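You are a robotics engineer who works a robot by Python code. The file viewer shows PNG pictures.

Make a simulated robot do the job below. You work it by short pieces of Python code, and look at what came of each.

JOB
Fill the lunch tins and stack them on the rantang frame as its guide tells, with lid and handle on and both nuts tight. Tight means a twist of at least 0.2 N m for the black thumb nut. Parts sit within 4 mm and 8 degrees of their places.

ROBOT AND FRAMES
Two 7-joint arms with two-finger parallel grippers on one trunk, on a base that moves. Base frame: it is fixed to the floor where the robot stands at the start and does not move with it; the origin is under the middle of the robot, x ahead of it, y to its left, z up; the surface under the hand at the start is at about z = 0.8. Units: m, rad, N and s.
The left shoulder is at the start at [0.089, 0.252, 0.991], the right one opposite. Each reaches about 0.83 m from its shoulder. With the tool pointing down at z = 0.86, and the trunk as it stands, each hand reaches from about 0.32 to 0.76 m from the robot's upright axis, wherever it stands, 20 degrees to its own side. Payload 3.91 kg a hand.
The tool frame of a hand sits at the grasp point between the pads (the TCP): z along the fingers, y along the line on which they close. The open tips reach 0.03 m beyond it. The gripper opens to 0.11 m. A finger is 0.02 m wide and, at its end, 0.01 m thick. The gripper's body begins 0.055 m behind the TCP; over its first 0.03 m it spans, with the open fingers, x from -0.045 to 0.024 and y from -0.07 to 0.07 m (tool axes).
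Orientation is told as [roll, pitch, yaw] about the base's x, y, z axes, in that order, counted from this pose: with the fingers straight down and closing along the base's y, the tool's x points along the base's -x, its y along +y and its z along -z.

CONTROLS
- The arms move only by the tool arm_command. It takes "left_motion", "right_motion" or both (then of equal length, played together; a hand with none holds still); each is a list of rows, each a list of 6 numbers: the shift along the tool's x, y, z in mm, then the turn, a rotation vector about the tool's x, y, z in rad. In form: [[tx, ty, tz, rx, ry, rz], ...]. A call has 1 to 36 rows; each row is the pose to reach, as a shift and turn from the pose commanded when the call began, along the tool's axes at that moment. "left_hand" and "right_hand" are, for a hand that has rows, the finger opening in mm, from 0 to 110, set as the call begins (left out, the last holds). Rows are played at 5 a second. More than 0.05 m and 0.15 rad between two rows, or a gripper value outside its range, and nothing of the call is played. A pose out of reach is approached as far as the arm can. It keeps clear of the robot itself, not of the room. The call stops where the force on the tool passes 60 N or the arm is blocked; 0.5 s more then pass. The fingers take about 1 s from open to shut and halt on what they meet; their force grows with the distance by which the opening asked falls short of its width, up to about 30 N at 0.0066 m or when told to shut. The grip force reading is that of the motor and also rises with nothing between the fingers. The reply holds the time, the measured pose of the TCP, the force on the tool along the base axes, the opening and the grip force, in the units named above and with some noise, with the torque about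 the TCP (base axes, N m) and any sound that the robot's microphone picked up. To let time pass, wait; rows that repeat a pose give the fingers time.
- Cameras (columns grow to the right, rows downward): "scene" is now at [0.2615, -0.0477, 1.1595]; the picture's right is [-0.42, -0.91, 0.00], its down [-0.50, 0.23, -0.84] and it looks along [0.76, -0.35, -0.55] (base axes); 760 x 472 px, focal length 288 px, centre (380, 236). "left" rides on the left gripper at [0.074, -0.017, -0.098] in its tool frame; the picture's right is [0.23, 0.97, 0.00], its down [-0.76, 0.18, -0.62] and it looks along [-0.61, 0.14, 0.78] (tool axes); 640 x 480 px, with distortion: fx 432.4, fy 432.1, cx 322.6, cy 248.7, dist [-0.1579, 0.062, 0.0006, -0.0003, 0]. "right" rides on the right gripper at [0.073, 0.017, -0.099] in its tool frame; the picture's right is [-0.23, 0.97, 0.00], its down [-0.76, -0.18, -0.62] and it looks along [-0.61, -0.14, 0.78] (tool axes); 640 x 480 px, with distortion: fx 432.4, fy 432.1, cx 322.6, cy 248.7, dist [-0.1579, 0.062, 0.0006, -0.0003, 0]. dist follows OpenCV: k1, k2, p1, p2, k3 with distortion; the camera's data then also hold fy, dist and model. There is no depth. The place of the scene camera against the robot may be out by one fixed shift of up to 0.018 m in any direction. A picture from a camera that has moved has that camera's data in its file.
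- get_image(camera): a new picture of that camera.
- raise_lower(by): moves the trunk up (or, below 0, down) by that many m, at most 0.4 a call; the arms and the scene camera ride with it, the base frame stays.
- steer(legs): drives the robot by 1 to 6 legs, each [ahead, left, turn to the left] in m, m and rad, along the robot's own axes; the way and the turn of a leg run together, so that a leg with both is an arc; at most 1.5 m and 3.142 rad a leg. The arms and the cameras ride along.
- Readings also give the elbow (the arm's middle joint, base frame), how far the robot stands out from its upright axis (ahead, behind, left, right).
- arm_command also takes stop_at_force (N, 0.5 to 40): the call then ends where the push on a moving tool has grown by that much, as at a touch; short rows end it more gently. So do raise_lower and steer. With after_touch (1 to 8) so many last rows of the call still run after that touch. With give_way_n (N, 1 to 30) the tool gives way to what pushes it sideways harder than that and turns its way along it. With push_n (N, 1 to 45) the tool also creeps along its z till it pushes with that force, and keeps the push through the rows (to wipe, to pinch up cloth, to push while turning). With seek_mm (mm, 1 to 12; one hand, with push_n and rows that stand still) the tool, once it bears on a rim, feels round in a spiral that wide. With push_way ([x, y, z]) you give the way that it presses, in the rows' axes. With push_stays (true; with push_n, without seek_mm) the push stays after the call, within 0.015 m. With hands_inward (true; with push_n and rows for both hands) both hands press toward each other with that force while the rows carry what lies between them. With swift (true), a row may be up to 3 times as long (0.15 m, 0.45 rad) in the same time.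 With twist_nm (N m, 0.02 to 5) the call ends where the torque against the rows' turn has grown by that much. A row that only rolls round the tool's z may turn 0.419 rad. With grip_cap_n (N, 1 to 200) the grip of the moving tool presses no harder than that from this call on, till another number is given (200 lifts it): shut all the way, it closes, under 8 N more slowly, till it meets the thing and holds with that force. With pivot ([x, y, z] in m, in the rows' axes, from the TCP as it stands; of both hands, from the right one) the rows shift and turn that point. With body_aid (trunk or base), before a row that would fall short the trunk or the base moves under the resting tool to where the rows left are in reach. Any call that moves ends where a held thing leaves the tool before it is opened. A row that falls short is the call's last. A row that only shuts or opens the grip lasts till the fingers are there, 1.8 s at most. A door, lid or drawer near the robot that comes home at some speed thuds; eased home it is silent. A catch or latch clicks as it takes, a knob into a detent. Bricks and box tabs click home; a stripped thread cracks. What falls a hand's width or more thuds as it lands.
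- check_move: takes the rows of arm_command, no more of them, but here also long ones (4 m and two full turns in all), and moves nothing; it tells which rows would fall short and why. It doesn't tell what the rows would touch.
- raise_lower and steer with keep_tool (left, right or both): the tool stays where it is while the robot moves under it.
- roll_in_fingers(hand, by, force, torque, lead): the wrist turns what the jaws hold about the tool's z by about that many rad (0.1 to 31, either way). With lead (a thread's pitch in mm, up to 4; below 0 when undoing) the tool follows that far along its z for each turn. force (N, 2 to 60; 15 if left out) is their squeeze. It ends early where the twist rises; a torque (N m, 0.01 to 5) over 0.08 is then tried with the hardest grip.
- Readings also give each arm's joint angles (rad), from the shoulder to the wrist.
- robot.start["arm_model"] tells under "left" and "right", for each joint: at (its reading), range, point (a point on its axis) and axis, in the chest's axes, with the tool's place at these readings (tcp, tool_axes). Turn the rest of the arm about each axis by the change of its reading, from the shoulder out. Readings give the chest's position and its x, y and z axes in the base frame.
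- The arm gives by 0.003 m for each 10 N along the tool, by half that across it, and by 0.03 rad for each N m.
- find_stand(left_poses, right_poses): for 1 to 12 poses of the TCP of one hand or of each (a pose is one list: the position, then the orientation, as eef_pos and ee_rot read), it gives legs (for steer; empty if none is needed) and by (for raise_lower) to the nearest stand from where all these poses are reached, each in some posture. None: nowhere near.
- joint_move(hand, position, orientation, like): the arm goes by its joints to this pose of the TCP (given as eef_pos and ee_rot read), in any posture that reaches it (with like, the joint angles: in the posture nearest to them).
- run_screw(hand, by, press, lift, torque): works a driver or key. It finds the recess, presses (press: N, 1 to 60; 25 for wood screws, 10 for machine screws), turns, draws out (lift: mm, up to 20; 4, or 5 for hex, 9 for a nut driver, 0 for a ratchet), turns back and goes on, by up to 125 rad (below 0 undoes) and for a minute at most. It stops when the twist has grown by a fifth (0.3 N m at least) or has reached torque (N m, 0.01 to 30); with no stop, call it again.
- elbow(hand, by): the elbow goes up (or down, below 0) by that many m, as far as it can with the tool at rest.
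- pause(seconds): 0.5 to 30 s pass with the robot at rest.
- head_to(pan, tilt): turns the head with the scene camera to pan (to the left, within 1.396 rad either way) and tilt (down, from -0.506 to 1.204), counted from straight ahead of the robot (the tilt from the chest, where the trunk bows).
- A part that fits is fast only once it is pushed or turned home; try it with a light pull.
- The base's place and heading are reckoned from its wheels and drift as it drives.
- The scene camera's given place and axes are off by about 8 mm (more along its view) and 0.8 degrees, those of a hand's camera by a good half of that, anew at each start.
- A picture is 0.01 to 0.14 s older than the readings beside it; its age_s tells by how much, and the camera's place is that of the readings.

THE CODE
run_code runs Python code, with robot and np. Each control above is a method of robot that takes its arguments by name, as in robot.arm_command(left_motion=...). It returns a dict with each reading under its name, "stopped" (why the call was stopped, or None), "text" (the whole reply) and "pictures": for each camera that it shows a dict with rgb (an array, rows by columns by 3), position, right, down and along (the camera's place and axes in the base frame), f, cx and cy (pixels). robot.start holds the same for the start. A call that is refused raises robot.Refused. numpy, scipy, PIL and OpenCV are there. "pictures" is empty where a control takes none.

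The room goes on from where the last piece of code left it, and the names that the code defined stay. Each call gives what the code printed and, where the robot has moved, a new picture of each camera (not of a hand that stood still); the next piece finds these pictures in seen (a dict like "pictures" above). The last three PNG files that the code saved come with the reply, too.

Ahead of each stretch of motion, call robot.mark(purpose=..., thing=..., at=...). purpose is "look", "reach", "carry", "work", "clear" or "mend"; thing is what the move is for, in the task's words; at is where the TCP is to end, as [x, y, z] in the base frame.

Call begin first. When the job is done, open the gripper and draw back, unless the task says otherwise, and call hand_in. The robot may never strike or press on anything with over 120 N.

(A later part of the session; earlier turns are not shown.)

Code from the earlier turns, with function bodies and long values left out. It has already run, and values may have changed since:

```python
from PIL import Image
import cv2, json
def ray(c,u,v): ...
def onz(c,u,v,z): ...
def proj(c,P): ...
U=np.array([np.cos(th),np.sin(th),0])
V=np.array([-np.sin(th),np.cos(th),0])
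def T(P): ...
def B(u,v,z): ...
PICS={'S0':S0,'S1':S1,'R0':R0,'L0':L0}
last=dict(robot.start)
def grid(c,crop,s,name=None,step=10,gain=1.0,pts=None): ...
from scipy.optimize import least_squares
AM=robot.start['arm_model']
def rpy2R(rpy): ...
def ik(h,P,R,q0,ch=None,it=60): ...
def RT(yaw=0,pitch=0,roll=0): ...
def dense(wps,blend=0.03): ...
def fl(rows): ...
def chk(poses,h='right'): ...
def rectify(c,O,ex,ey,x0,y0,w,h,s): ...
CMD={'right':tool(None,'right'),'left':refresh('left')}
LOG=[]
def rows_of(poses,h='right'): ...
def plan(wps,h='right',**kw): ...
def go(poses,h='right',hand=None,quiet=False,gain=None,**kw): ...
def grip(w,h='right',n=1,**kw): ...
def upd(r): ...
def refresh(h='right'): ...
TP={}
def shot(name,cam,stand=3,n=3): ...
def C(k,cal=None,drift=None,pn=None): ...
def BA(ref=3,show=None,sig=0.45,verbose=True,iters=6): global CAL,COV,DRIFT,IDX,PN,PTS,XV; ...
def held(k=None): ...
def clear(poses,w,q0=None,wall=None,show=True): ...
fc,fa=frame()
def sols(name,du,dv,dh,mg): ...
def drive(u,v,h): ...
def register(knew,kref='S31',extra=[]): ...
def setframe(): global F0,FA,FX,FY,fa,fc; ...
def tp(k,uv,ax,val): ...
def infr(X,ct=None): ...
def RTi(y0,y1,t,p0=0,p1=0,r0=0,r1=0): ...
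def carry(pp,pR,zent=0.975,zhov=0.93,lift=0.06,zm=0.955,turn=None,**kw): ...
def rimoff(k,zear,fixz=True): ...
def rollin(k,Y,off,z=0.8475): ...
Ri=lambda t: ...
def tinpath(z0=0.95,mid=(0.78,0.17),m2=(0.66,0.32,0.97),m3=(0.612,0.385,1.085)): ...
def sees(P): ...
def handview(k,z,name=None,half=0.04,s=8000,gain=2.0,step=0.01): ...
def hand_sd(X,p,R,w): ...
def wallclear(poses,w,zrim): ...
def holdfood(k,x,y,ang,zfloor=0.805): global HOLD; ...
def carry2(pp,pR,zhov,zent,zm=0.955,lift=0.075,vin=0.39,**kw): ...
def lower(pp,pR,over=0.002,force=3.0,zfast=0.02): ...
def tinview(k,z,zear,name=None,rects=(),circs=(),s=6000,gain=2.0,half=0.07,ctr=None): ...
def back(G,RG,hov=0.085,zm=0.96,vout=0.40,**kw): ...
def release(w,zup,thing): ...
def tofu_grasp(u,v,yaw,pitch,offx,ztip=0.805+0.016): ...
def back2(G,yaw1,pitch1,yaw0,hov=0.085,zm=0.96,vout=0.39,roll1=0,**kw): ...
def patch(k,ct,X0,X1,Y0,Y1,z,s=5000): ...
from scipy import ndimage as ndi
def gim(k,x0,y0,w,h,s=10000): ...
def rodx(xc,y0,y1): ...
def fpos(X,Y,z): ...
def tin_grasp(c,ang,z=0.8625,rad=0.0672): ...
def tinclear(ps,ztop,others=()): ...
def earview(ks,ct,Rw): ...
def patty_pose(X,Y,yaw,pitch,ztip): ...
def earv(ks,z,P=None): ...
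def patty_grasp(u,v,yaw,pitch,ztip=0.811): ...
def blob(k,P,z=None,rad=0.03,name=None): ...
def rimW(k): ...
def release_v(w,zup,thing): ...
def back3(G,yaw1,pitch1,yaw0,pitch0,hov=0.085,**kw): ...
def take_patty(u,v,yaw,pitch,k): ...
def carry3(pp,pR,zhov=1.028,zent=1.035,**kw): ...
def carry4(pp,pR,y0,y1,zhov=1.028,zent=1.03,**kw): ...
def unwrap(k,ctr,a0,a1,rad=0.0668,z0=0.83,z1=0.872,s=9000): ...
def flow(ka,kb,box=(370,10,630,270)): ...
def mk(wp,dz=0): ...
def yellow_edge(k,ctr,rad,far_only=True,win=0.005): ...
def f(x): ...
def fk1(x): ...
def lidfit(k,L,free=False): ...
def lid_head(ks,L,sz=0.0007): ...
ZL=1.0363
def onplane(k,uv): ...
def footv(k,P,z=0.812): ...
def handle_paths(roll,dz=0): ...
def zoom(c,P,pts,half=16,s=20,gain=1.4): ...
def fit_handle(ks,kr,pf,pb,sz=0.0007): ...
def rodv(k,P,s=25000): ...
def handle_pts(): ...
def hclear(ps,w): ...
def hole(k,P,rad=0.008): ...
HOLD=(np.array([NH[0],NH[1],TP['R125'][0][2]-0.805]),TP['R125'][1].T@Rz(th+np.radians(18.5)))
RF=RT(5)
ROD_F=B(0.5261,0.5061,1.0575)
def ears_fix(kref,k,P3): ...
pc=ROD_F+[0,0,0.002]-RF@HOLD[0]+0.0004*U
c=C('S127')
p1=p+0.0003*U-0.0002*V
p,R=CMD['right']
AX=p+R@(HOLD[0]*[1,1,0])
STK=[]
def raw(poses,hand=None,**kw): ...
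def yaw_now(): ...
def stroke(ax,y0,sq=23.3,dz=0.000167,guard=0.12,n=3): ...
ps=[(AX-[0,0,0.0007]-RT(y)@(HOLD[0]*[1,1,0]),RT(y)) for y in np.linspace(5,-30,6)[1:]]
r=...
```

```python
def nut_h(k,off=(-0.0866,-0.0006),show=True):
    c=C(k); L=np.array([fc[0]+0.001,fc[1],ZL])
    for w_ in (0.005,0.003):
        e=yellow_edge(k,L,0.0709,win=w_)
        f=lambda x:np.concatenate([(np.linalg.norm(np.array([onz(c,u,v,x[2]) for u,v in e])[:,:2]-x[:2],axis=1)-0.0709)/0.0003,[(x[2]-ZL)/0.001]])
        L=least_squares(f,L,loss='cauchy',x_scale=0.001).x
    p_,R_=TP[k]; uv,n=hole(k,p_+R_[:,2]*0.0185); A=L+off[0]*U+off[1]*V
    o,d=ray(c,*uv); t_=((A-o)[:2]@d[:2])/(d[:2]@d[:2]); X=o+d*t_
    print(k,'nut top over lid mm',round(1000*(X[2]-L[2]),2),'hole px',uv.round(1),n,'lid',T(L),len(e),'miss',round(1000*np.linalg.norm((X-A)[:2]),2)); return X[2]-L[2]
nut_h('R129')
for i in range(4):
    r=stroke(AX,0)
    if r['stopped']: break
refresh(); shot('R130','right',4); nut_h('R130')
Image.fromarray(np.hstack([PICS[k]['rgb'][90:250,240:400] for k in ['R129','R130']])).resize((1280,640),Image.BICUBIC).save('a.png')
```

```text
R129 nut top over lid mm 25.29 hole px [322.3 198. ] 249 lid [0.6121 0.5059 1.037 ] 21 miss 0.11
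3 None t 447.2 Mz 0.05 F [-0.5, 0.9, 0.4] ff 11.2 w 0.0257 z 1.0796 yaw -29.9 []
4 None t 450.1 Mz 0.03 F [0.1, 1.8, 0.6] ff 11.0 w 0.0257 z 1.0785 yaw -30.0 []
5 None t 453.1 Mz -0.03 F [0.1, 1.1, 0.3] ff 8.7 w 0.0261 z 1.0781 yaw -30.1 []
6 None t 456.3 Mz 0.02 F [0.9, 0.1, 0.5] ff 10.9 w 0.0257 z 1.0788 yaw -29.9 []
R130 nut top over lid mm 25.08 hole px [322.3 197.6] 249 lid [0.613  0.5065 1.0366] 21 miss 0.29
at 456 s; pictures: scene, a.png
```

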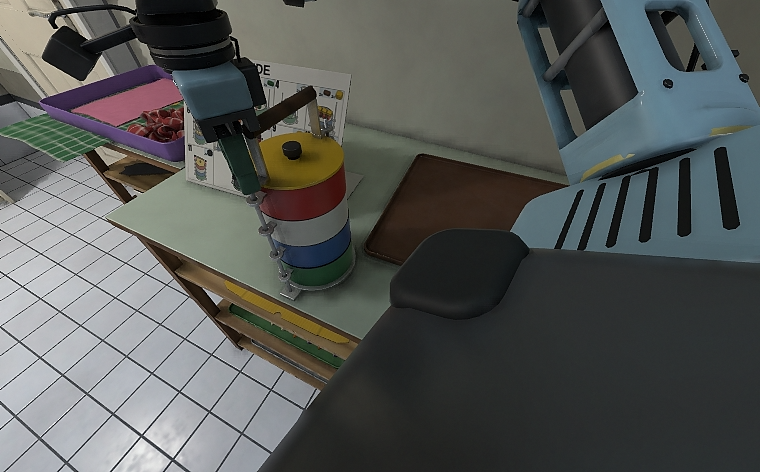

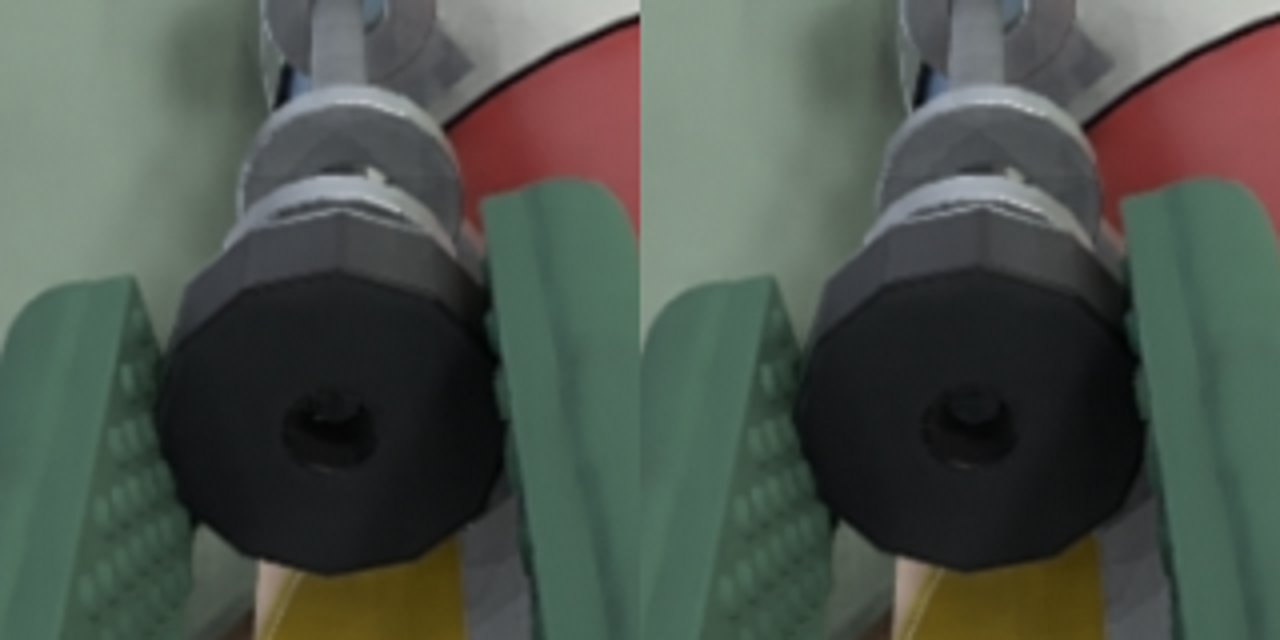

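```python
import inspect
print(AX, STK, yaw_now())
```

```text
[0.6896 0.2407 1.081 ] [(441.0, 0.0, [0.2, 3.3, 0.5], 8.6, 0.0258), (444.2, 0.0, [-0.2, 0.5, -0.5], 11.6, 0.0257), (447.2, 0.05, [-0.5, 0.9, 0.4], 11.2, 0.0257), (450.1, 0.03, [0.1, 1.8, 0.6], 11.0, 0.0257), (453.1, -0.03, [0.1, 1.1, 0.3], 8.7, 0.0261), (456.3, 0.02, [0.9, 0.1, 0.5], 10.9, 0.0257)] -29.882797229289714
at 456 s; pictures: none, as the robot has not moved
```

```python
for i in range(6):
    r=stroke(AX,0)
    if r['stopped']: print(r['text']); break
refresh(); shot('R131','right',4); nut_h('R131')
```

```text
7 None t 459.2 Mz 0.03 F [1.2, 3.5, -0.5] ff 11.9 w 0.0256 z 1.0795 yaw -29.9 []
8 None t 462.1 Mz 0.01 F [0.0, 0.0, 1.3] ff 10.9 w 0.0258 z 1.0793 yaw -30.0 []
9 None t 466.0 Mz -0.05 F [-0.5, 0.8, 0.1] ff 11.1 w 0.0259 z 1.0771 yaw -30.1 []
10 None t 469.6 Mz 0.04 F [0.0, 0.3, 0.0] ff 11.9 w 0.0254 z 1.0777 yaw -30.1 []
11 None t 473.0 Mz -0.01 F [-0.9, 0.6, 0.0] ff 12.0 w 0.0254 z 1.0777 yaw -30.3 []
12 None t 476.5 Mz -0.04 F [-0.1, 0.2, 3.5] ff 10.6 w 0.0258 z 1.0795 yaw -29.8 []
R131 nut top over lid mm 24.31 hole px [321.8 196.3] 229 lid [0.6131 0.5061 1.0372] 20 miss 0.45
at 477 s; pictures: scene
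```

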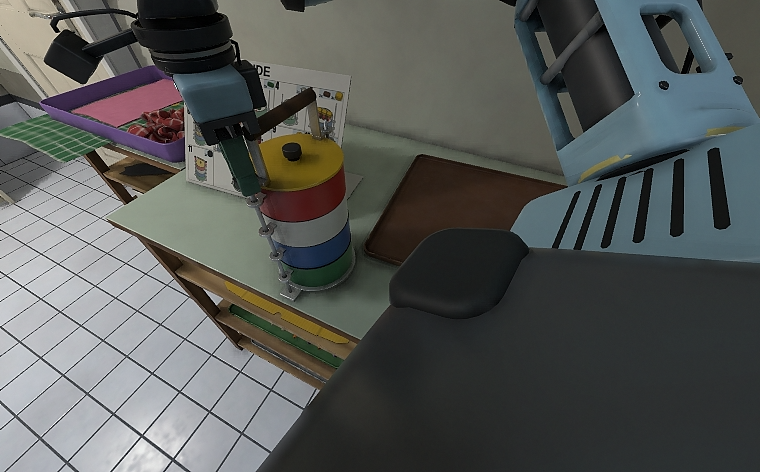

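```python
from PIL import Image
def crop(k,box=(220,100,440,330),s=3):
    a=PICS[k]['rgb']; im=Image.fromarray(np.clip(a,0,255).astype(np.uint8)).crop(box); return im.resize((im.width*s,im.height*s),Image.LANCZOS)
ims=[crop(k) for k in ['R130','R131']]
W=Image.new('RGB',(sum(i.width for i in ims),ims[0].height)); x=0
for i in ims: W.paste(i,(x,0)); x+=i.width
W.save('cmp.png')
Image.fromarray(np.clip(PICS['R131']['rgb'],0,255).astype(np.uint8)).save('full.png')
print(CMD['right'][0], last['right_eef_pos'])
```

```text
[0.6896 0.2407 1.0783] [np.float64(0.6886939381269858), np.float64(0.24063574738963778), np.float64(1.0795469272016405)]
at 477 s; pictures: cmp.png, full.png
```

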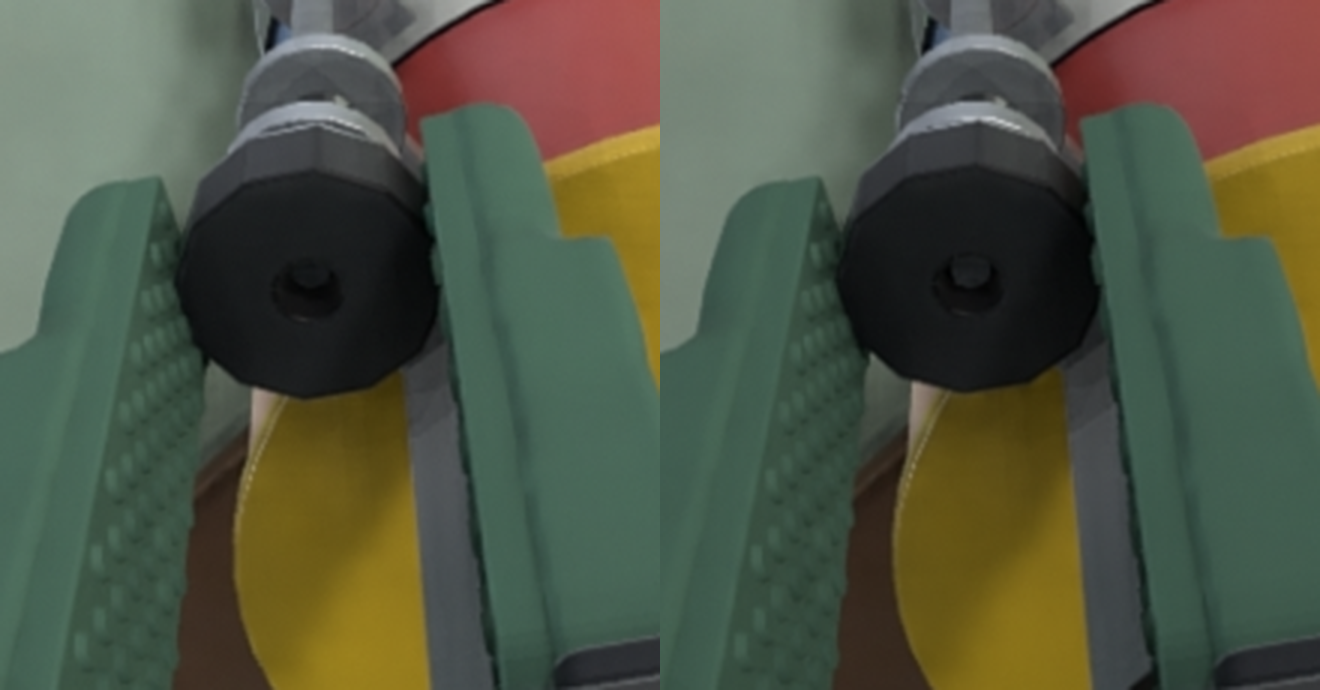

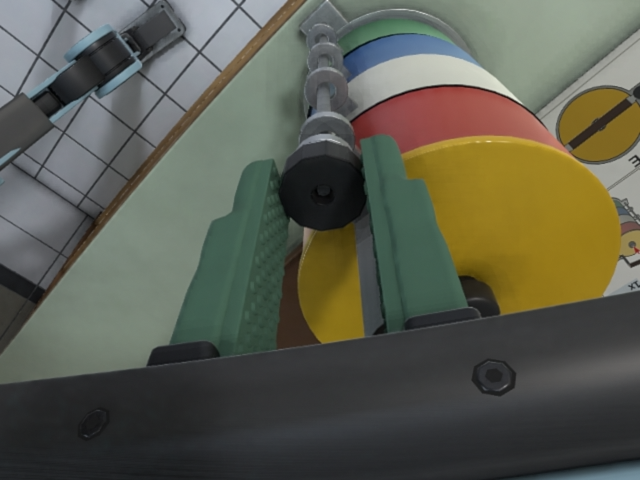

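```python
for i in range(6):
    r=stroke(AX,0)
    if r['stopped'] or abs(r['right_ft_torque'][2])>0.1: print(r['text']); break
refresh(); shot('R132','right',4); nut_h('R132')
ims=[crop(k) for k in ['R131','R132']]
W=Image.new('RGB',(sum(i.width for i in ims),ims[0].height)); x=0
for i in ims: W.paste(i,(x,0)); x+=i.width
W.save('cmp.png')
```

```text
13 None t 479.9 Mz 0.03 F [0.4, 3.3, -0.4] ff 11.4 w 0.0256 z 1.0772 yaw -30.1 []
14 None t 483.1 Mz 0.05 F [-0.8, 0.0, -0.4] ff 10.9 w 0.0257 z 1.0766 yaw -30.2 []
15 None t 486.3 Mz 0.03 F [0.1, -0.6, 0.4] ff 11.2 w 0.0258 z 1.0769 yaw -30.1 []
16 None t 489.1 Mz 0.07 F [-0.3, 0.8, -0.1] ff 11.5 w 0.0256 z 1.0765 yaw -30.2 []
17 None t 492.0 Mz -0.04 F [0.6, 0.9, 0.3] ff 11.2 w 0.0254 z 1.0766 yaw -30.1 []
18 None t 494.9 Mz 0.03 F [0.6, -0.4, 0.5] ff 11.3 w 0.0258 z 1.0773 yaw -29.9 []
R132 nut top over lid mm 22.46 hole px [321.4 198.5] 218 lid [0.6128 0.506  1.037 ] 19 miss 0.14
at 495 s; pictures: scene, cmp.png
```

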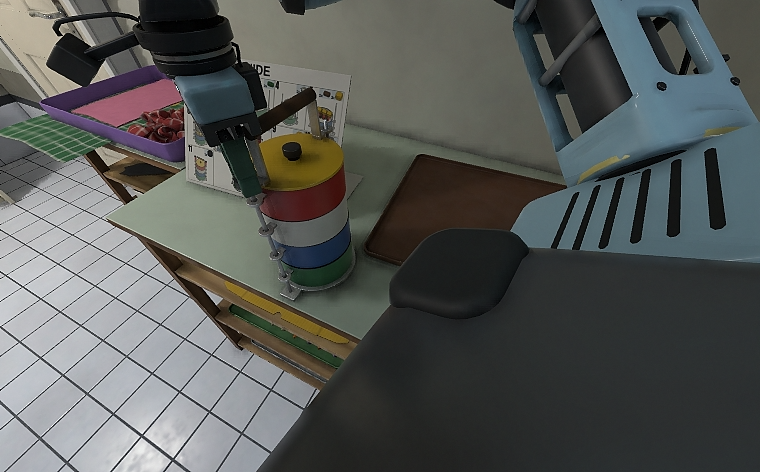

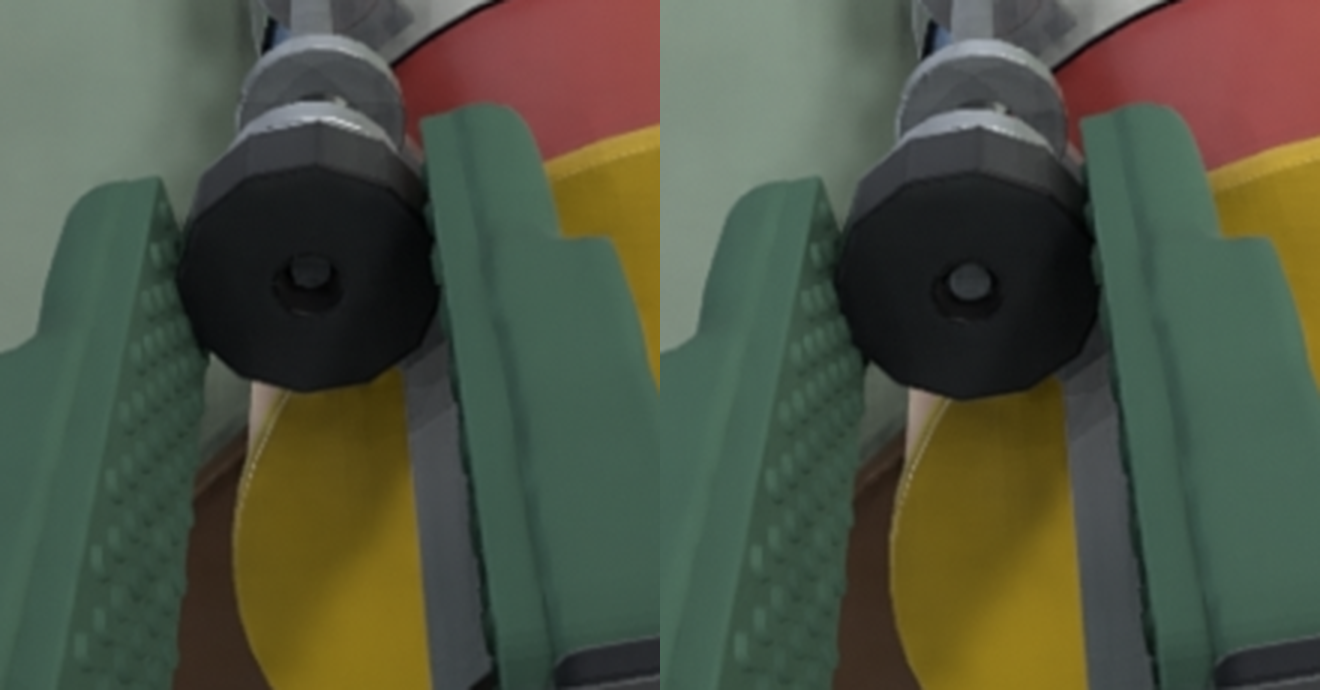

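```python
shot('S132','scene',4,6)
r=stroke(AX,0,n=5)
print(r['text'])
refresh(); shot('R133','right',4); nut_h('R133'); shot('S133','scene',4,6)
def side(ks,box,s):
    ims=[crop(k,box,s) for k in ks]
    W=Image.new('RGB',(sum(i.width for i in ims),ims[0].height)); x=0
    for i in ims: W.paste(i,(x,0)); x+=i.width
    return W
side(['R132','R133'],(220,100,440,330),3).save('cmp.png')
side(['S132','S133'],(230,75,360,225),5).save('cmp2.png')
```

```text
19 None t 498.7 Mz 0.01 F [-0.1, 0.0, 0.7] ff 11.3 w 0.0257 z 1.0769 yaw -30.2 []
time: 498.7
left_eef_pos: [0.4631, 0.4777, 1.1967]
left_ee_rot: [0.001, 0.001, 0.961]
left_force: [0.6, 0.7, -0.4]
left_ft_torque: [-0.01, 0.0, -0.03]
left_grip_width: 0.1101
left_finger_force: 0.1
left_joint angles: [2.532, 0.291, -1.414, 1.18, 1.888, -1.986, 0.991]
left_elbow: [0.1851, 0.4573, 1.2526]
right_eef_pos: [0.6881, 0.2414, 1.0769]
right_ee_rot: [-0.002, 0.001, -0.957]
right_force: [-0.1, 0.0, 0.7]
right_ft_torque: [-0.02, 0.01, 0.01]
right_grip_width: 0.0257
right_finger_force: 11.3
right_joint angles: [-0.353, 2.402, 1.131, 1.845, 2.077, -1.513, 2.89]
right_elbow: [0.7745, -0.0544, 1.2716]
right joints allow a turn about the tool's z of: [0.175, -5.934]
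trunk travel left (down, up): [-0.371, 0.143]
robot x, y, heading: [0.2381, -0.0226, 0.96]
stands out: [0.589, 0.301, 0.393, 0.533]
chest position: [0.2695, 0.0212, 1.1171]
chest axes: [[0.5004, 0.715, -0.4882], [-0.8193, 0.5733, -0.0001], [0.2798, 0.4, 0.8727]]
head pan, tilt: [-0.932, 0.822]
stops so far: 1, the hardest at 64 N
R133 nut top over lid mm 22.39 hole px [321.3 199.3] 222 lid [0.612  0.5056 1.037 ] 19 miss 0.11
at 499 s; pictures: scene, cmp.png, cmp2.png
```

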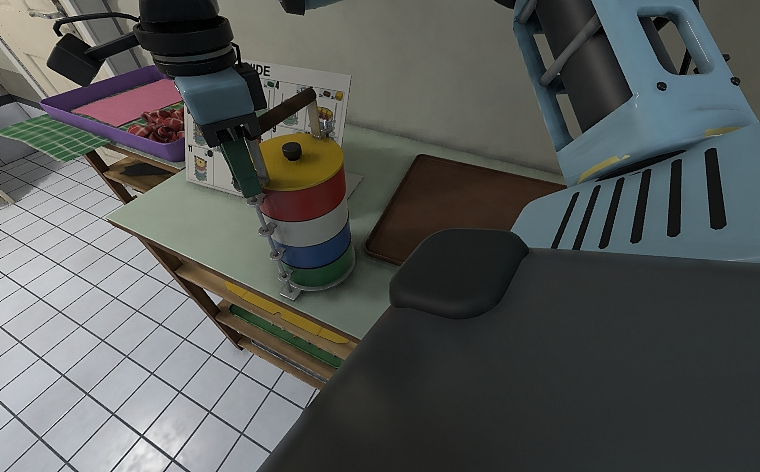

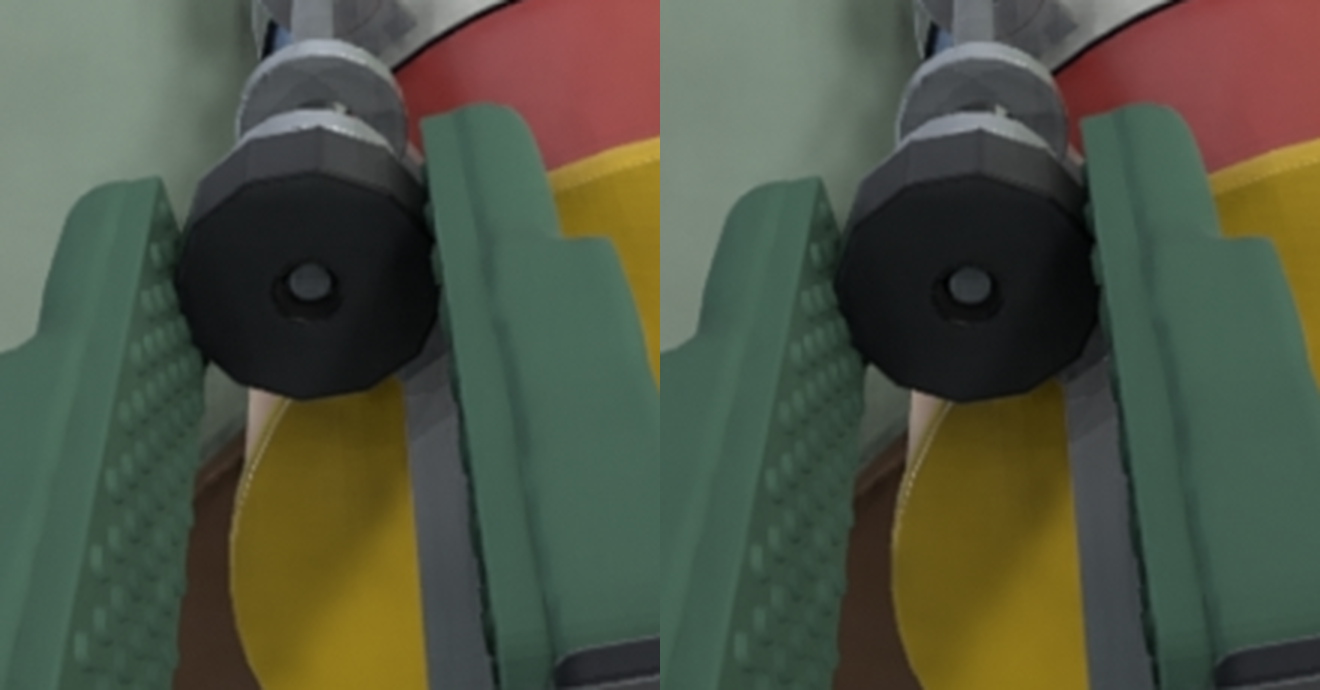

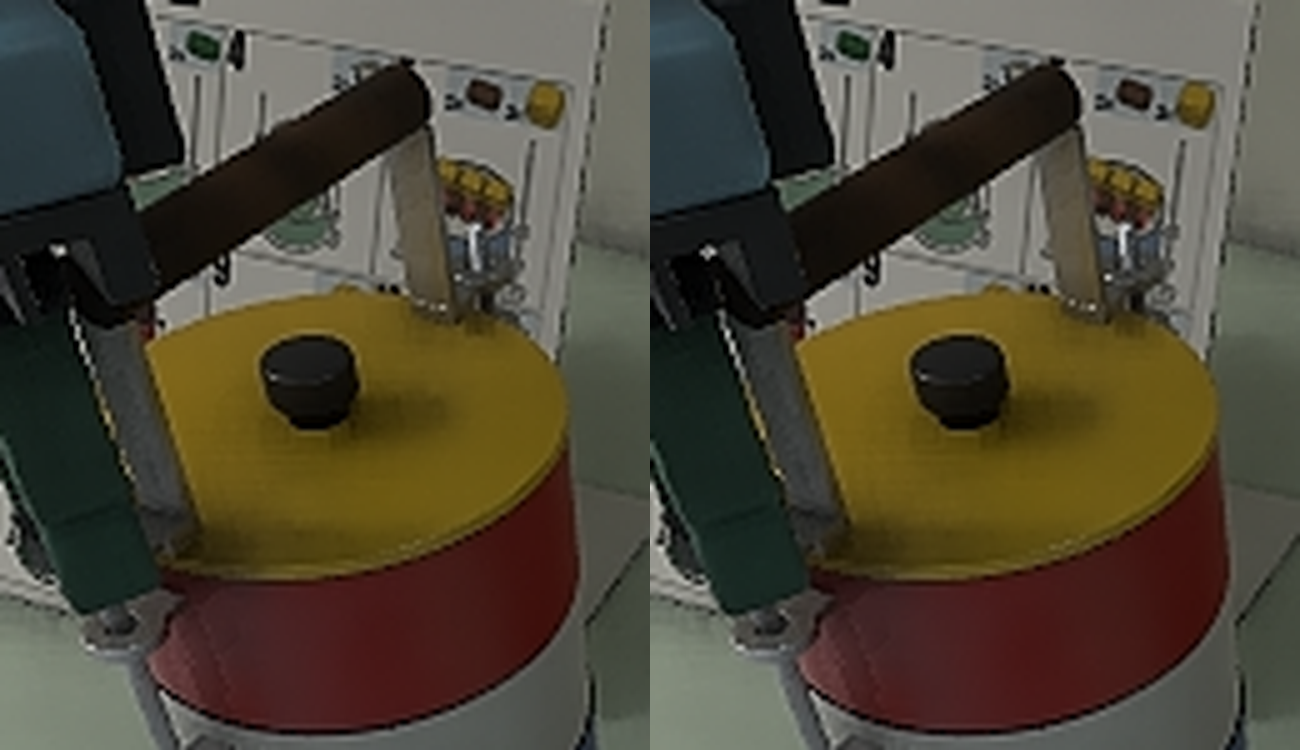

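```python
import cv2
def shiftbox(k0,k1,box):
    a=PICS[k0]['rgb'].astype(np.float32).mean(2); b=PICS[k1]['rgb'].astype(np.float32).mean(2)
    x0,y0,x1,y1=box; yy,xx=np.mgrid[y0:y1,x0:x1]; A=ndi.gaussian_filter(a,0.7)[y0:y1,x0:x1]; bb=ndi.gaussian_filter(b,0.7)
    f=lambda x:(ndi.map_coordinates(bb,[yy+x[1],xx+x[0]],order=3)*x[2]+x[3]-A).ravel()
    return least_squares(f,[0.01,0.01,1,0],diff_step=None,x_scale=[1,1,0.1,10]).x[:2]
def lever(k0,k1):
    bar=shiftbox(k0,k1,(290,88,314,106)); lid=shiftbox(k0,k1,(279,140,345,190))
    return (bar-lid).round(2)
print(lever('S132','S133'))
for i in range(4):
    r=stroke(AX,0,n=5)
    k=134+i; refresh(); shot(f'R{k}','right',4); nut_h(f'R{k}'); shot(f'S{k}','scene',4,4); lv=lever('S132',f'S{k}'); print('lever px',lv)
    if r['stopped'] or abs(r['right_ft_torque'][2])>0.1 or abs(lv[1])>0.4: print(r['text']); break
side(['R133',f'R{k}'],(220,100,440,330),3).save('cmp.png')
side(['S132',f'S{k}'],(230,75,360,225),5).save('cmp2.png')
```

```text
[-0.01 -0.01]
20 None t 501.9 Mz -0.01 F [-0.6, -0.2, 0.0] ff 10.9 w 0.0258 z 1.0772 yaw -29.9 []
R134 nut top over lid mm 22.52 hole px [321.6 196.4] 219 lid [0.6128 0.5065 1.0368] 21 miss 0.28
lever px [-0.03 -0.11]
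21 None t 505.4 Mz 0.04 F [0.1, 1.0, -0.4] ff 11.3 w 0.0254 z 1.0756 yaw -30.0 []
R135 nut top over lid mm 23.1 hole px [322.1 199.5] 186 lid [0.6132 0.5059 1.037 ] 19 miss 0.06
lever px [-0.02 -0.28]
22 None t 508.6 Mz -0.02 F [-0.4, 0.0, 0.6] ff 11.2 w 0.0257 z 1.0753 yaw -29.9 []
R136 nut top over lid mm 23.37 hole px [322.2 200.6] 184 lid [0.6131 0.5062 1.0371] 18 miss 0.2
lever px [ 0.   -0.09]
23 None t 511.9 Mz 0.02 F [-0.7, 0.4, -0.1] ff 11.0 w 0.0255 z 1.0756 yaw -30.1 []
R137 nut top over lid mm 21.09 hole px [321.4 198.2] 213 lid [0.613  0.5051 1.037 ] 17 miss 0.38
lever px [-0.45 -1.06]
time: 511.9
left_eef_pos: [0.4631, 0.4779, 1.1967]
left_ee_rot: [0.001, 0.001, 0.961]
left_force: [-0.2, -0.2, 0.5]
left_ft_torque: [0.01, -0.04, -0.01]
left_grip_width: 0.1101
left_finger_force: 0.1
left_joint angles: [2.532, 0.291, -1.414, 1.178, 1.888, -1.986, 0.991]
left_elbow: [0.1825, 0.4552, 1.2536]
right_eef_pos: [0.689, 0.2408, 1.0756]
right_ee_rot: [-0.002, -0.004, -0.954]
right_force: [-0.7, 0.4, -0.1]
right_ft_torque: [-0.04, -0.03, 0.02]
right_grip_width: 0.0255
right_finger_force: 11.0
right_joint angles: [-0.344, 2.405, 1.119, 1.843, 2.082, -1.508, 2.883]
right_elbow: [0.7708, -0.0554, 1.2701]
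right joints allow a turn about the tool's z of: [0.175, -5.934]
trunk travel left (down, up): [-0.371, 0.143]
robot x, y, heading: [0.2381, -0.0226, 0.96]
stands out: [0.589, 0.301, 0.393, 0.532]
chest position: [0.2695, 0.0193, 1.1172]
chest axes: [[0.5003, 0.715, -0.4884], [-0.8193, 0.5733, 0.0], [0.28, 0.4002, 0.8726]]
head pan, tilt: [-0.932, 0.822]
stops so far: 1, the hardest at 64 N
at 512 s; pictures: scene, cmp.png, cmp2.png
```

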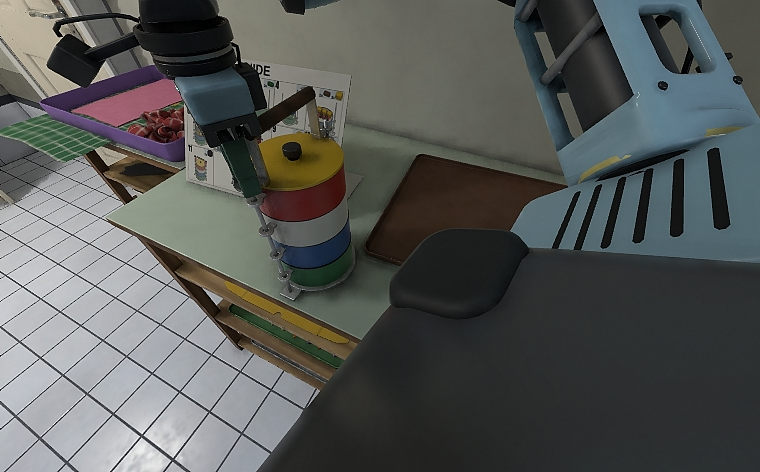

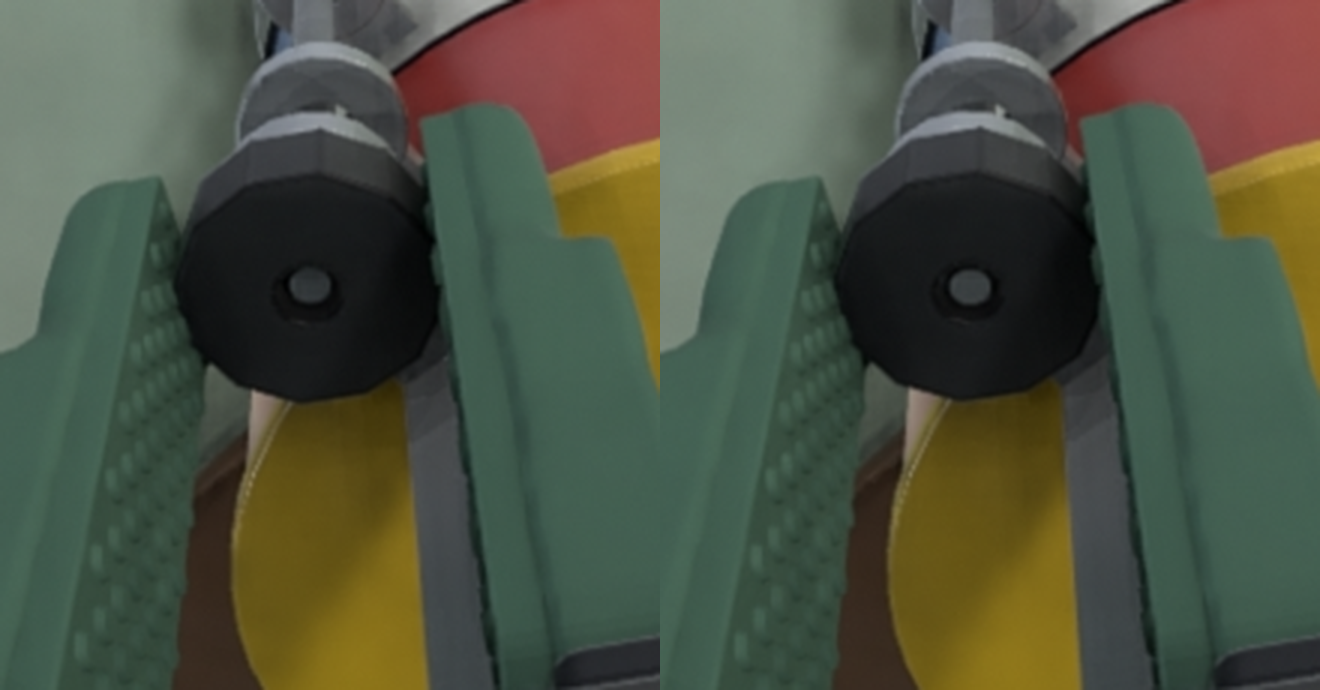

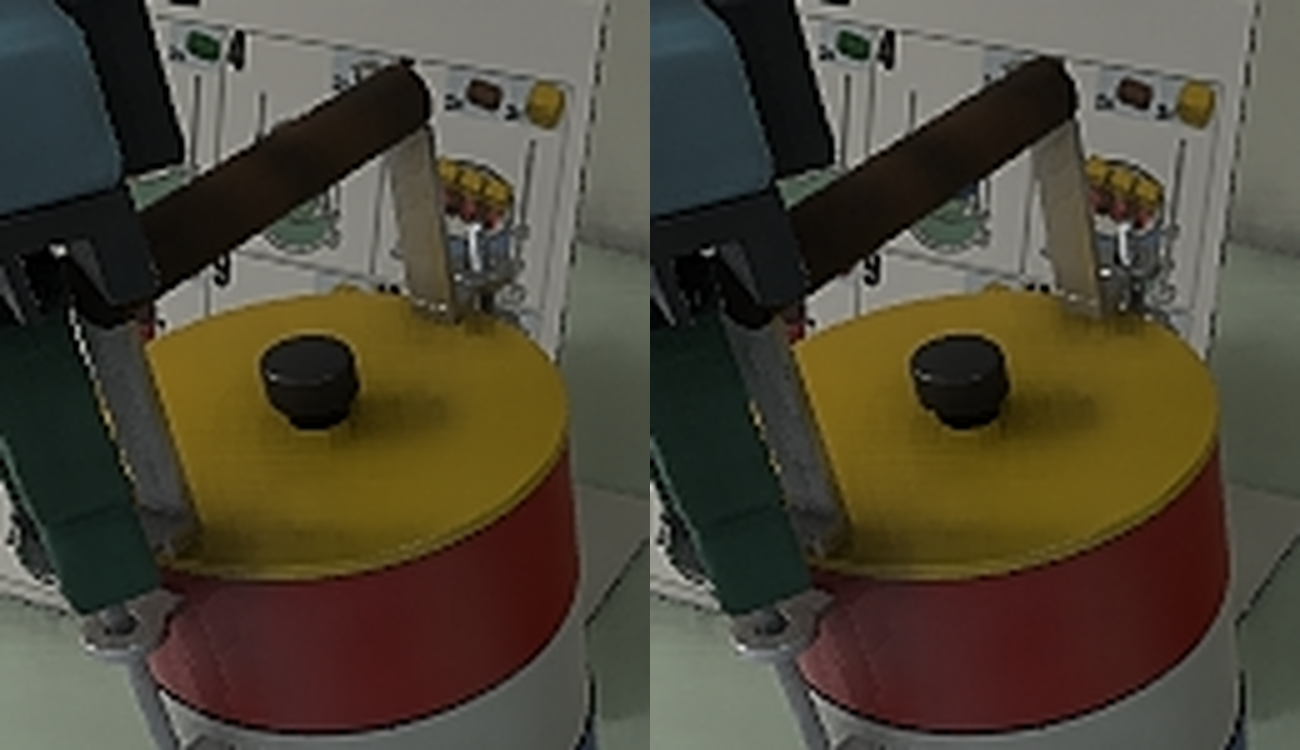

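```python
def ypr(R_):
    d=T(-R_[:,0]); z=T(R_[:,2]); return np.round([np.degrees(np.arctan2(d[1],d[0])),np.degrees(np.arcsin(z[0])),np.degrees(np.arcsin(z[1]))],1)
for l in LOG[-14:]:
    print(T(l['tgt'][0]),ypr(l['tgt'][1]),'act',T(l['act'][0]),l['r']['stopped'],l['r']['right_grip_width'],l['r']['right_finger_force'],l['r']['time'],l['r']['right_joint angles'])
print(PTS['nut2'],T(PTS['nut2']),T(PTS['nut1']) if 'nut1' in PTS else None)
print(HOLD)
```

```text
[1.0351 0.3503 0.8715] [-86.6   0.    0. ] act [1.0346 0.3509 0.8718] None 0.0397 0.0 410.8 [-0.777, 1.768, 1.0, 0.908, 1.798, -1.374, 2.395]
[1.0349 0.3505 0.8716] [-86.5   0.    0. ] act [1.0346 0.3509 0.8718] None 0.017 29.7 411.3 [-0.777, 1.768, 1.0, 0.908, 1.798, -1.374, 2.395]
[0.612  0.5055 1.1282] [ 0.1 -0.   0. ] act [0.6119 0.5075 1.1277] None 0.017 29.6 415.7 [-0.391, 2.26, 1.281, 1.674, 2.014, -1.77, 2.168]
[0.6124 0.505  1.1245] [ 0.2 -0.1  0.2] act [0.6125 0.506  1.1247] None 0.017 30.2 416.6 [-0.393, 2.246, 1.279, 1.691, 2.007, -1.756, 2.161]
[0.6124 0.5047 1.0955] [ 0.2 -0.1  0.2] act [0.6121 0.5049 1.1036] stopped in row 12 (right hand): the force on the tool changed by as much as was asked; the commanded pose now lies on the row's line, as far along as the tool got 0.017 29.8 419.5 [-0.41, 2.229, 1.253, 1.737, 1.984, -1.709, 2.176]
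[0.6124 0.5047 1.1036] [ 0.2 -0.1  0.2] act [0.6121 0.5049 1.1036] None 0.0399 0.2 420.0 [-0.41, 2.229, 1.253, 1.737, 1.984, -1.709, 2.176]
[0.9412 0.3927 0.909 ] [18.5  0.   0. ] act [0.9416 0.3939 0.9092] None 0.0399 0.0 423.7 [-0.497, 1.707, 0.894, 1.339, 1.672, -1.471, 0.944]
[0.9413 0.3922 0.859 ] [18.5  0.  -0. ] act [0.9417 0.3926 0.8585] None 0.0399 0.1 425.1 [-0.588, 1.726, 0.827, 1.325, 1.712, -1.319, 0.935]
[0.9413 0.3922 0.839 ] [18.5  0.   0. ] act [0.9406 0.3922 0.8394] None 0.0399 0.1 426.3 [-0.632, 1.742, 0.803, 1.314, 1.737, -1.258, 0.923]
[0.9413 0.3922 0.839 ] [18.5  0.   0. ] act [0.9407 0.3923 0.8395] None 0.0253 30.2 426.9 [-0.632, 1.742, 0.803, 1.314, 1.737, -1.257, 0.923]
[0.5254 0.5054 1.12  ] [5. 0. 0.] act [0.5236 0.5052 1.1183] None 0.0253 30.2 431.1 [-0.349, 2.41, 1.239, 1.775, 2.105, -1.635, 2.271]
[0.5257 0.5059 1.094 ] [5. 0. 0.] act [0.5247 0.5052 1.0936] None 0.0253 29.7 432.9 [-0.374, 2.396, 1.21, 1.819, 2.072, -1.581, 2.281]
[0.526  0.5057 1.077 ] [5. 0. 0.] act [0.5252 0.5053 1.0812] stopped in row 15 (right hand): the force on the tool changed by as much as was asked; the commanded pose now lies on the row's line, as far along as the tool got 0.0253 30.0 436.4 [-0.386, 2.389, 1.192, 1.841, 2.056, -1.553, 2.288]
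[0.526  0.5062 1.0803] [-30.   0.   0.] act [0.5256 0.5055 1.0806] None 0.0253 30.5 437.7 [-0.323, 2.412, 1.103, 1.838, 2.096, -1.503, 2.875]
[ 0.9471 -0.5049  0.8211] [ 1.0713 -0.0648  0.8211] [0.9412 0.3927 0.8213]
(array([-0.0008,  0.0001,  0.0345]), array([[-1.    , -0.0027,  0.0033],
       [-0.0027,  1.    ,  0.0019],
       [-0.0033,  0.0019, -1.    ]]))
at 512 s; pictures: none, as the robot has not moved
```

```python
P0,R0=CMD['right']; print(T(P0),ypr(R0))
N2=B(1.0713,-0.066,0.821)
wps=[(P0+[0,0,0.04],RT(-25)),(B(0.535,0.43,1.12),RT(-15)),(B(0.63,0.35,1.07),RT(-8)),(B(0.82,0.22,0.975),RT(-5)),(B(1.04,-0.03,0.93),RT(-5)),(B(1.0703,-0.066,0.90),RT(-5))]
ps=[CMD['right']]+plan(wps,v=0.045)
print(len(ps),chk(ps)); print(hclear(ps[:12],0.034)); q=clear(ps,0.034)
for p_,R_ in ps[:8]: print(T(p_),ypr(R_))
for yaw in (-11.5,3.5,-5):
    qq,e=ik('right',B(1.0713,-0.066,0.839),RT(yaw),q); print(yaw,qq.round(2),e)
print(np.array(AM['right']['range']).round(2))
```

```text
[0.5268 0.5059 1.0764] [-30.   0.   0.]
23 every row is in reach
{'body': 19.8, 'finger': 1.9, 'flange': 64.8, 'camera': 103.5, 'bracket': 98.3, 'stated': 19.8}
{'body': 71.0, 'finger': 13.0, 'flange': 116.0, 'camera': 138.4, 'bracket': 139.1, 'stated': 71.0, 'wrist': 171.0, 'neck': 161.1, 'bulb': 166.2} q [-0.73  1.05  1.58  0.87  1.25 -1.69  0.23] elbow [ 0.763 -0.083  1.063] joint margin 0.02 ik err 0.0
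[0.5268 0.5059 1.0764] [-30.   0.   0.]
[0.5268 0.5059 1.0921] [-28.   0.   0.]
[0.5286 0.4893 1.1151] [-23.1   0.    0. ]
[0.5347 0.4453 1.1184] [-17.1   0.    0. ]
[0.5586 0.4101 1.1076] [-13.3   0.    0. ]
[0.5905 0.3833 1.0908] [-10.9   0.    0. ]
[0.6225 0.3567 1.074 ] [-8.7  0.   0. ]
[0.6559 0.3323 1.057 ] [-7.6  0.   0. ]
-11.5 [-0.6   1.04  1.38  0.81  1.26 -1.57  0.33] 0.00011295430190101141
3.5 [-0.62  1.04  1.38  0.81  1.28 -1.56  0.07] 0.00012091672759562349
-5 [-0.61  1.04  1.38  0.81  1.27 -1.56  0.21] 0.00011600989273364427
[[-1.15  2.97]
 [-0.4   2.57]
 [-2.57  2.57]
 [ 0.03  2.51]
 [-2.86  2.86]
 [-2.01  2.01]
 [-3.    3.  ]]
at 512 s; pictures: scene
```

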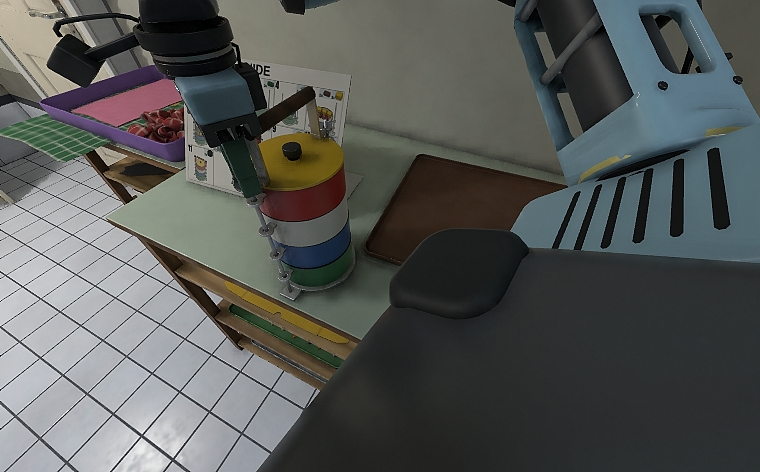

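```python
wps=[(P0+[0,0,0.04],RT(-18)),(B(0.522,0.435,1.118),RT(-10)),(B(0.63,0.35,1.06),RT(-8)),(B(0.82,0.22,0.96),RT(-8)),(B(1.04,-0.03,0.925),RT(-8)),(B(1.0703,-0.066,0.895),RT(-8))]
ps=[CMD['right']]+plan(wps,v=0.045)
print(len(ps),chk(ps))
q=np.array(last['right_joint angles']); rg=np.array(AM['right']['range'])
dP,dR=dense(ps[:6],0)
for i in range(0,len(dP),max(1,len(dP)//20)): print(T(dP[i]),ypr(dR[i].as_matrix()),hclear([(dP[i],dR[i].as_matrix())],0.034)['finger'])
for p_,R_ in ps:
    q,e=ik('right',p_,R_,q); print(T(p_).round(3),q.round(2),round(np.minimum(q-rg[:,0],rg[:,1]-q).min(),2))
```

```text
24 every row is in reach
[0.5268 0.5059 1.0764] [-30.   0.   0.] 5.2
[0.5268 0.5059 1.0818] [-28.4   0.    0. ] 5.7
[0.5268 0.5058 1.087 ] [-26.8   0.    0. ] 6.2
[0.5268 0.5056 1.092 ] [-25.3   0.    0. ] 6.6
[0.5268 0.5054 1.0971] [-23.8   0.    0. ] 7.0
[0.5268 0.5052 1.1021] [-22.2   0.    0. ] 7.4
[0.5264 0.4996 1.1053] [-20.7   0.    0. ] 6.3
[0.526  0.4939 1.1085] [-19.1   0.    0. ] 5.6
[0.5256 0.4883 1.1117] [-17.5   0.    0. ] 5.6
[0.5252 0.4827 1.1149] [-16.   0.   0.] 6.4
[0.5253 0.4761 1.1168] [-14.7   0.    0. ] 7.4
[0.5261 0.468  1.1162] [-13.9   0.    0. ] 8.9
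[0.5269 0.4598 1.1157] [-13.   0.   0.] 13.4
[0.5277 0.4517 1.1152] [-12.2   0.    0. ] 19.6
[0.5285 0.4436 1.1147] [-11.4   0.    0. ] 26.7
[0.5293 0.4355 1.1142] [-10.5   0.    0. ] 33.9
[0.5346 0.4302 1.1113] [-10.3   0.    0. ] 37.5
[0.54   0.4248 1.1084] [-10.1   0.    0. ] 41.5
[0.5453 0.4195 1.1055] [-9.9  0.   0. ] 45.8
[0.5506 0.4142 1.1027] [-9.7  0.   0. ] 50.3
[0.5559 0.4089 1.0998] [-9.4  0.   0. ] 55.5
[0.527 0.506 1.076] [-0.34  2.41  1.12  1.84  2.08 -1.51  2.88] 0.12
[0.527 0.506 1.085] [-0.34  2.41  1.13  1.83  2.09 -1.53  2.83] 0.16
[0.527 0.505 1.102] [-0.33  2.41  1.16  1.8   2.11 -1.57  2.73] 0.15
[0.525 0.479 1.117] [-0.29  2.37  1.2   1.87  2.14 -1.61  2.65] 0.2
[0.529 0.435 1.114] [-0.24  2.27  1.21  2.03  2.15 -1.62  2.65] 0.3
[0.559 0.406 1.098] [-0.22  2.13  1.19  2.14  2.12 -1.65  2.61] 0.36
[0.591 0.381 1.081] [-0.2   1.98  1.16  2.22  2.06 -1.69  2.56] 0.3
[0.624 0.355 1.064] [-0.18  1.82  1.14  2.28  2.   -1.76  2.49] 0.23
[0.657 0.332 1.046] [-0.16  1.66  1.12  2.31  1.93 -1.84  2.39] 0.16
[0.691 0.308 1.028] [-0.16  1.5   1.12  2.32  1.85 -1.93  2.28] 0.07
[0.725 0.285 1.01 ] [-0.29  1.36  1.24  2.31  1.76 -1.99  2.12] 0.02
[0.759 0.262 0.992] [-0.53  1.25  1.43  2.28  1.69 -1.95  1.95] 0.05
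[0.792 0.239 0.974] [-0.54  1.15  1.42  2.22  1.6  -1.95  1.78] 0.05
[0.825 0.212 0.96 ] [-0.55  1.06  1.42  2.15  1.53 -1.95  1.61] 0.06
[0.855 0.18  0.954] [-0.56  0.99  1.46  2.08  1.48 -1.97  1.45] 0.04
[0.885 0.146 0.95 ] [-0.58  0.93  1.49  1.98  1.43 -1.97  1.29] 0.04
[0.914 0.113 0.945] [-0.6   0.9   1.53  1.88  1.38 -1.96  1.13] 0.05
[0.944 0.08  0.94 ] [-0.62  0.88  1.55  1.75  1.34 -1.94  0.98] 0.07
[0.973 0.046 0.936] [-0.64  0.88  1.58  1.6   1.3  -1.91  0.83] 0.1
[1.002 0.013 0.931] [-0.66  0.91  1.6   1.43  1.27 -1.87  0.68] 0.13
[ 1.032 -0.021  0.925] [-0.69  0.95  1.62  1.23  1.24 -1.82  0.52] 0.18
[ 1.052 -0.044  0.913] [-0.7   0.99  1.61  1.06  1.22 -1.77  0.4 ] 0.24
[ 1.064 -0.059  0.901] [-0.69  1.03  1.59  0.94  1.22 -1.72  0.32] 0.29
[ 1.07  -0.066  0.895] [-0.69  1.05  1.57  0.86  1.21 -1.7   0.28] 0.31
at 512 s; pictures: scene
```

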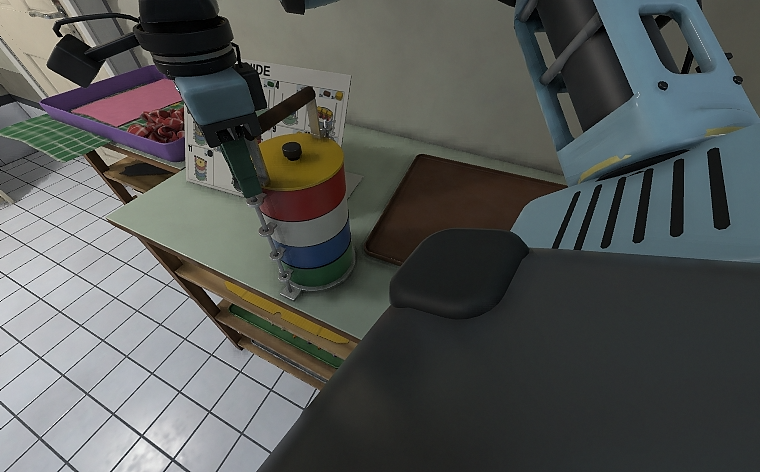

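```python
HN=B(1.0703,-0.066,0.893)
robot.mark(purpose='clear',thing='thumb nut',at=[float(x) for x in P0])
r=grip(34,quiet=True); print(r['stopped'],r['right_grip_width'],r['right_force'])
wps=[(P0+[0,0,0.045]-0.003*U,RT(-14)),(B(0.517,0.435,1.118),RT(-9)),(B(0.63,0.35,1.05),RT(-8)),(B(0.82,0.22,0.935),RT(-8)),(B(1.04,-0.03,0.92),RT(-8)),(HN,RT(-8))]
ps=plan(wps,v=0.045)
dP,dR=dense([CMD['right']]+ps[:6],0); print(min(hclear([(dP[i],dR[i].as_matrix())],0.034)['finger'] for i in range(0,len(dP),max(1,len(dP)//30))))
t=chk(ps); print(len(ps),t); clear(ps,0.034)
if t.startswith('every') and r['right_grip_width']>0.032:
    robot.mark(purpose='reach',thing='second thumb nut',at=[float(x) for x in B(1.0713,-0.066,0.839)])
    r=go(ps)
    shot('R138','right',4); shot('S138','scene',4,6); print(lever('S132','S138'))
    Image.fromarray(np.clip(PICS['R138']['rgb'],0,255).astype(np.uint8)).resize((1280,960),Image.LANCZOS).save('full.png')
    side(['S132','S138'],(230,75,360,225),5).save('cmp2.png')
```

```text
None 0.0337 [-0.4, 0.9, 0.2]
5.2
24 every row is in reach
{'body': 78.2, 'finger': 13.3, 'flange': 123.2, 'camera': 130.0, 'bracket': 146.0, 'stated': 78.2, 'wrist': 178.2, 'neck': 167.7, 'bulb': 170.8} q [-0.63  1.05  1.58  0.86  1.16 -1.72  0.27] elbow [ 0.764 -0.078  1.05 ] joint margin 0.02 ik err 0.0
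stopped: None | t 517.7 F [-0.9  0.  -0.1] M [ 0.   -0.01  0.03] w 0.0337 ff 0.0 | q [-0.792, 1.049, 1.543, 0.86, 1.335, -1.639, 0.288] elbow [ 0.762 -0.086  1.069]
  T [ 1.07   -0.0674  0.8932] err mm [-0.3 -1.4  0.2] deg [0.03 0.02 0.24] rows 24 read-cam [-0.4 -0.4  0.4] chest z 1.1172
   ['stops so far: 1, the hardest at 64 N']
[-0.37 -1.27]
at 518 s; pictures: scene, right, full.png, cmp2.png
```

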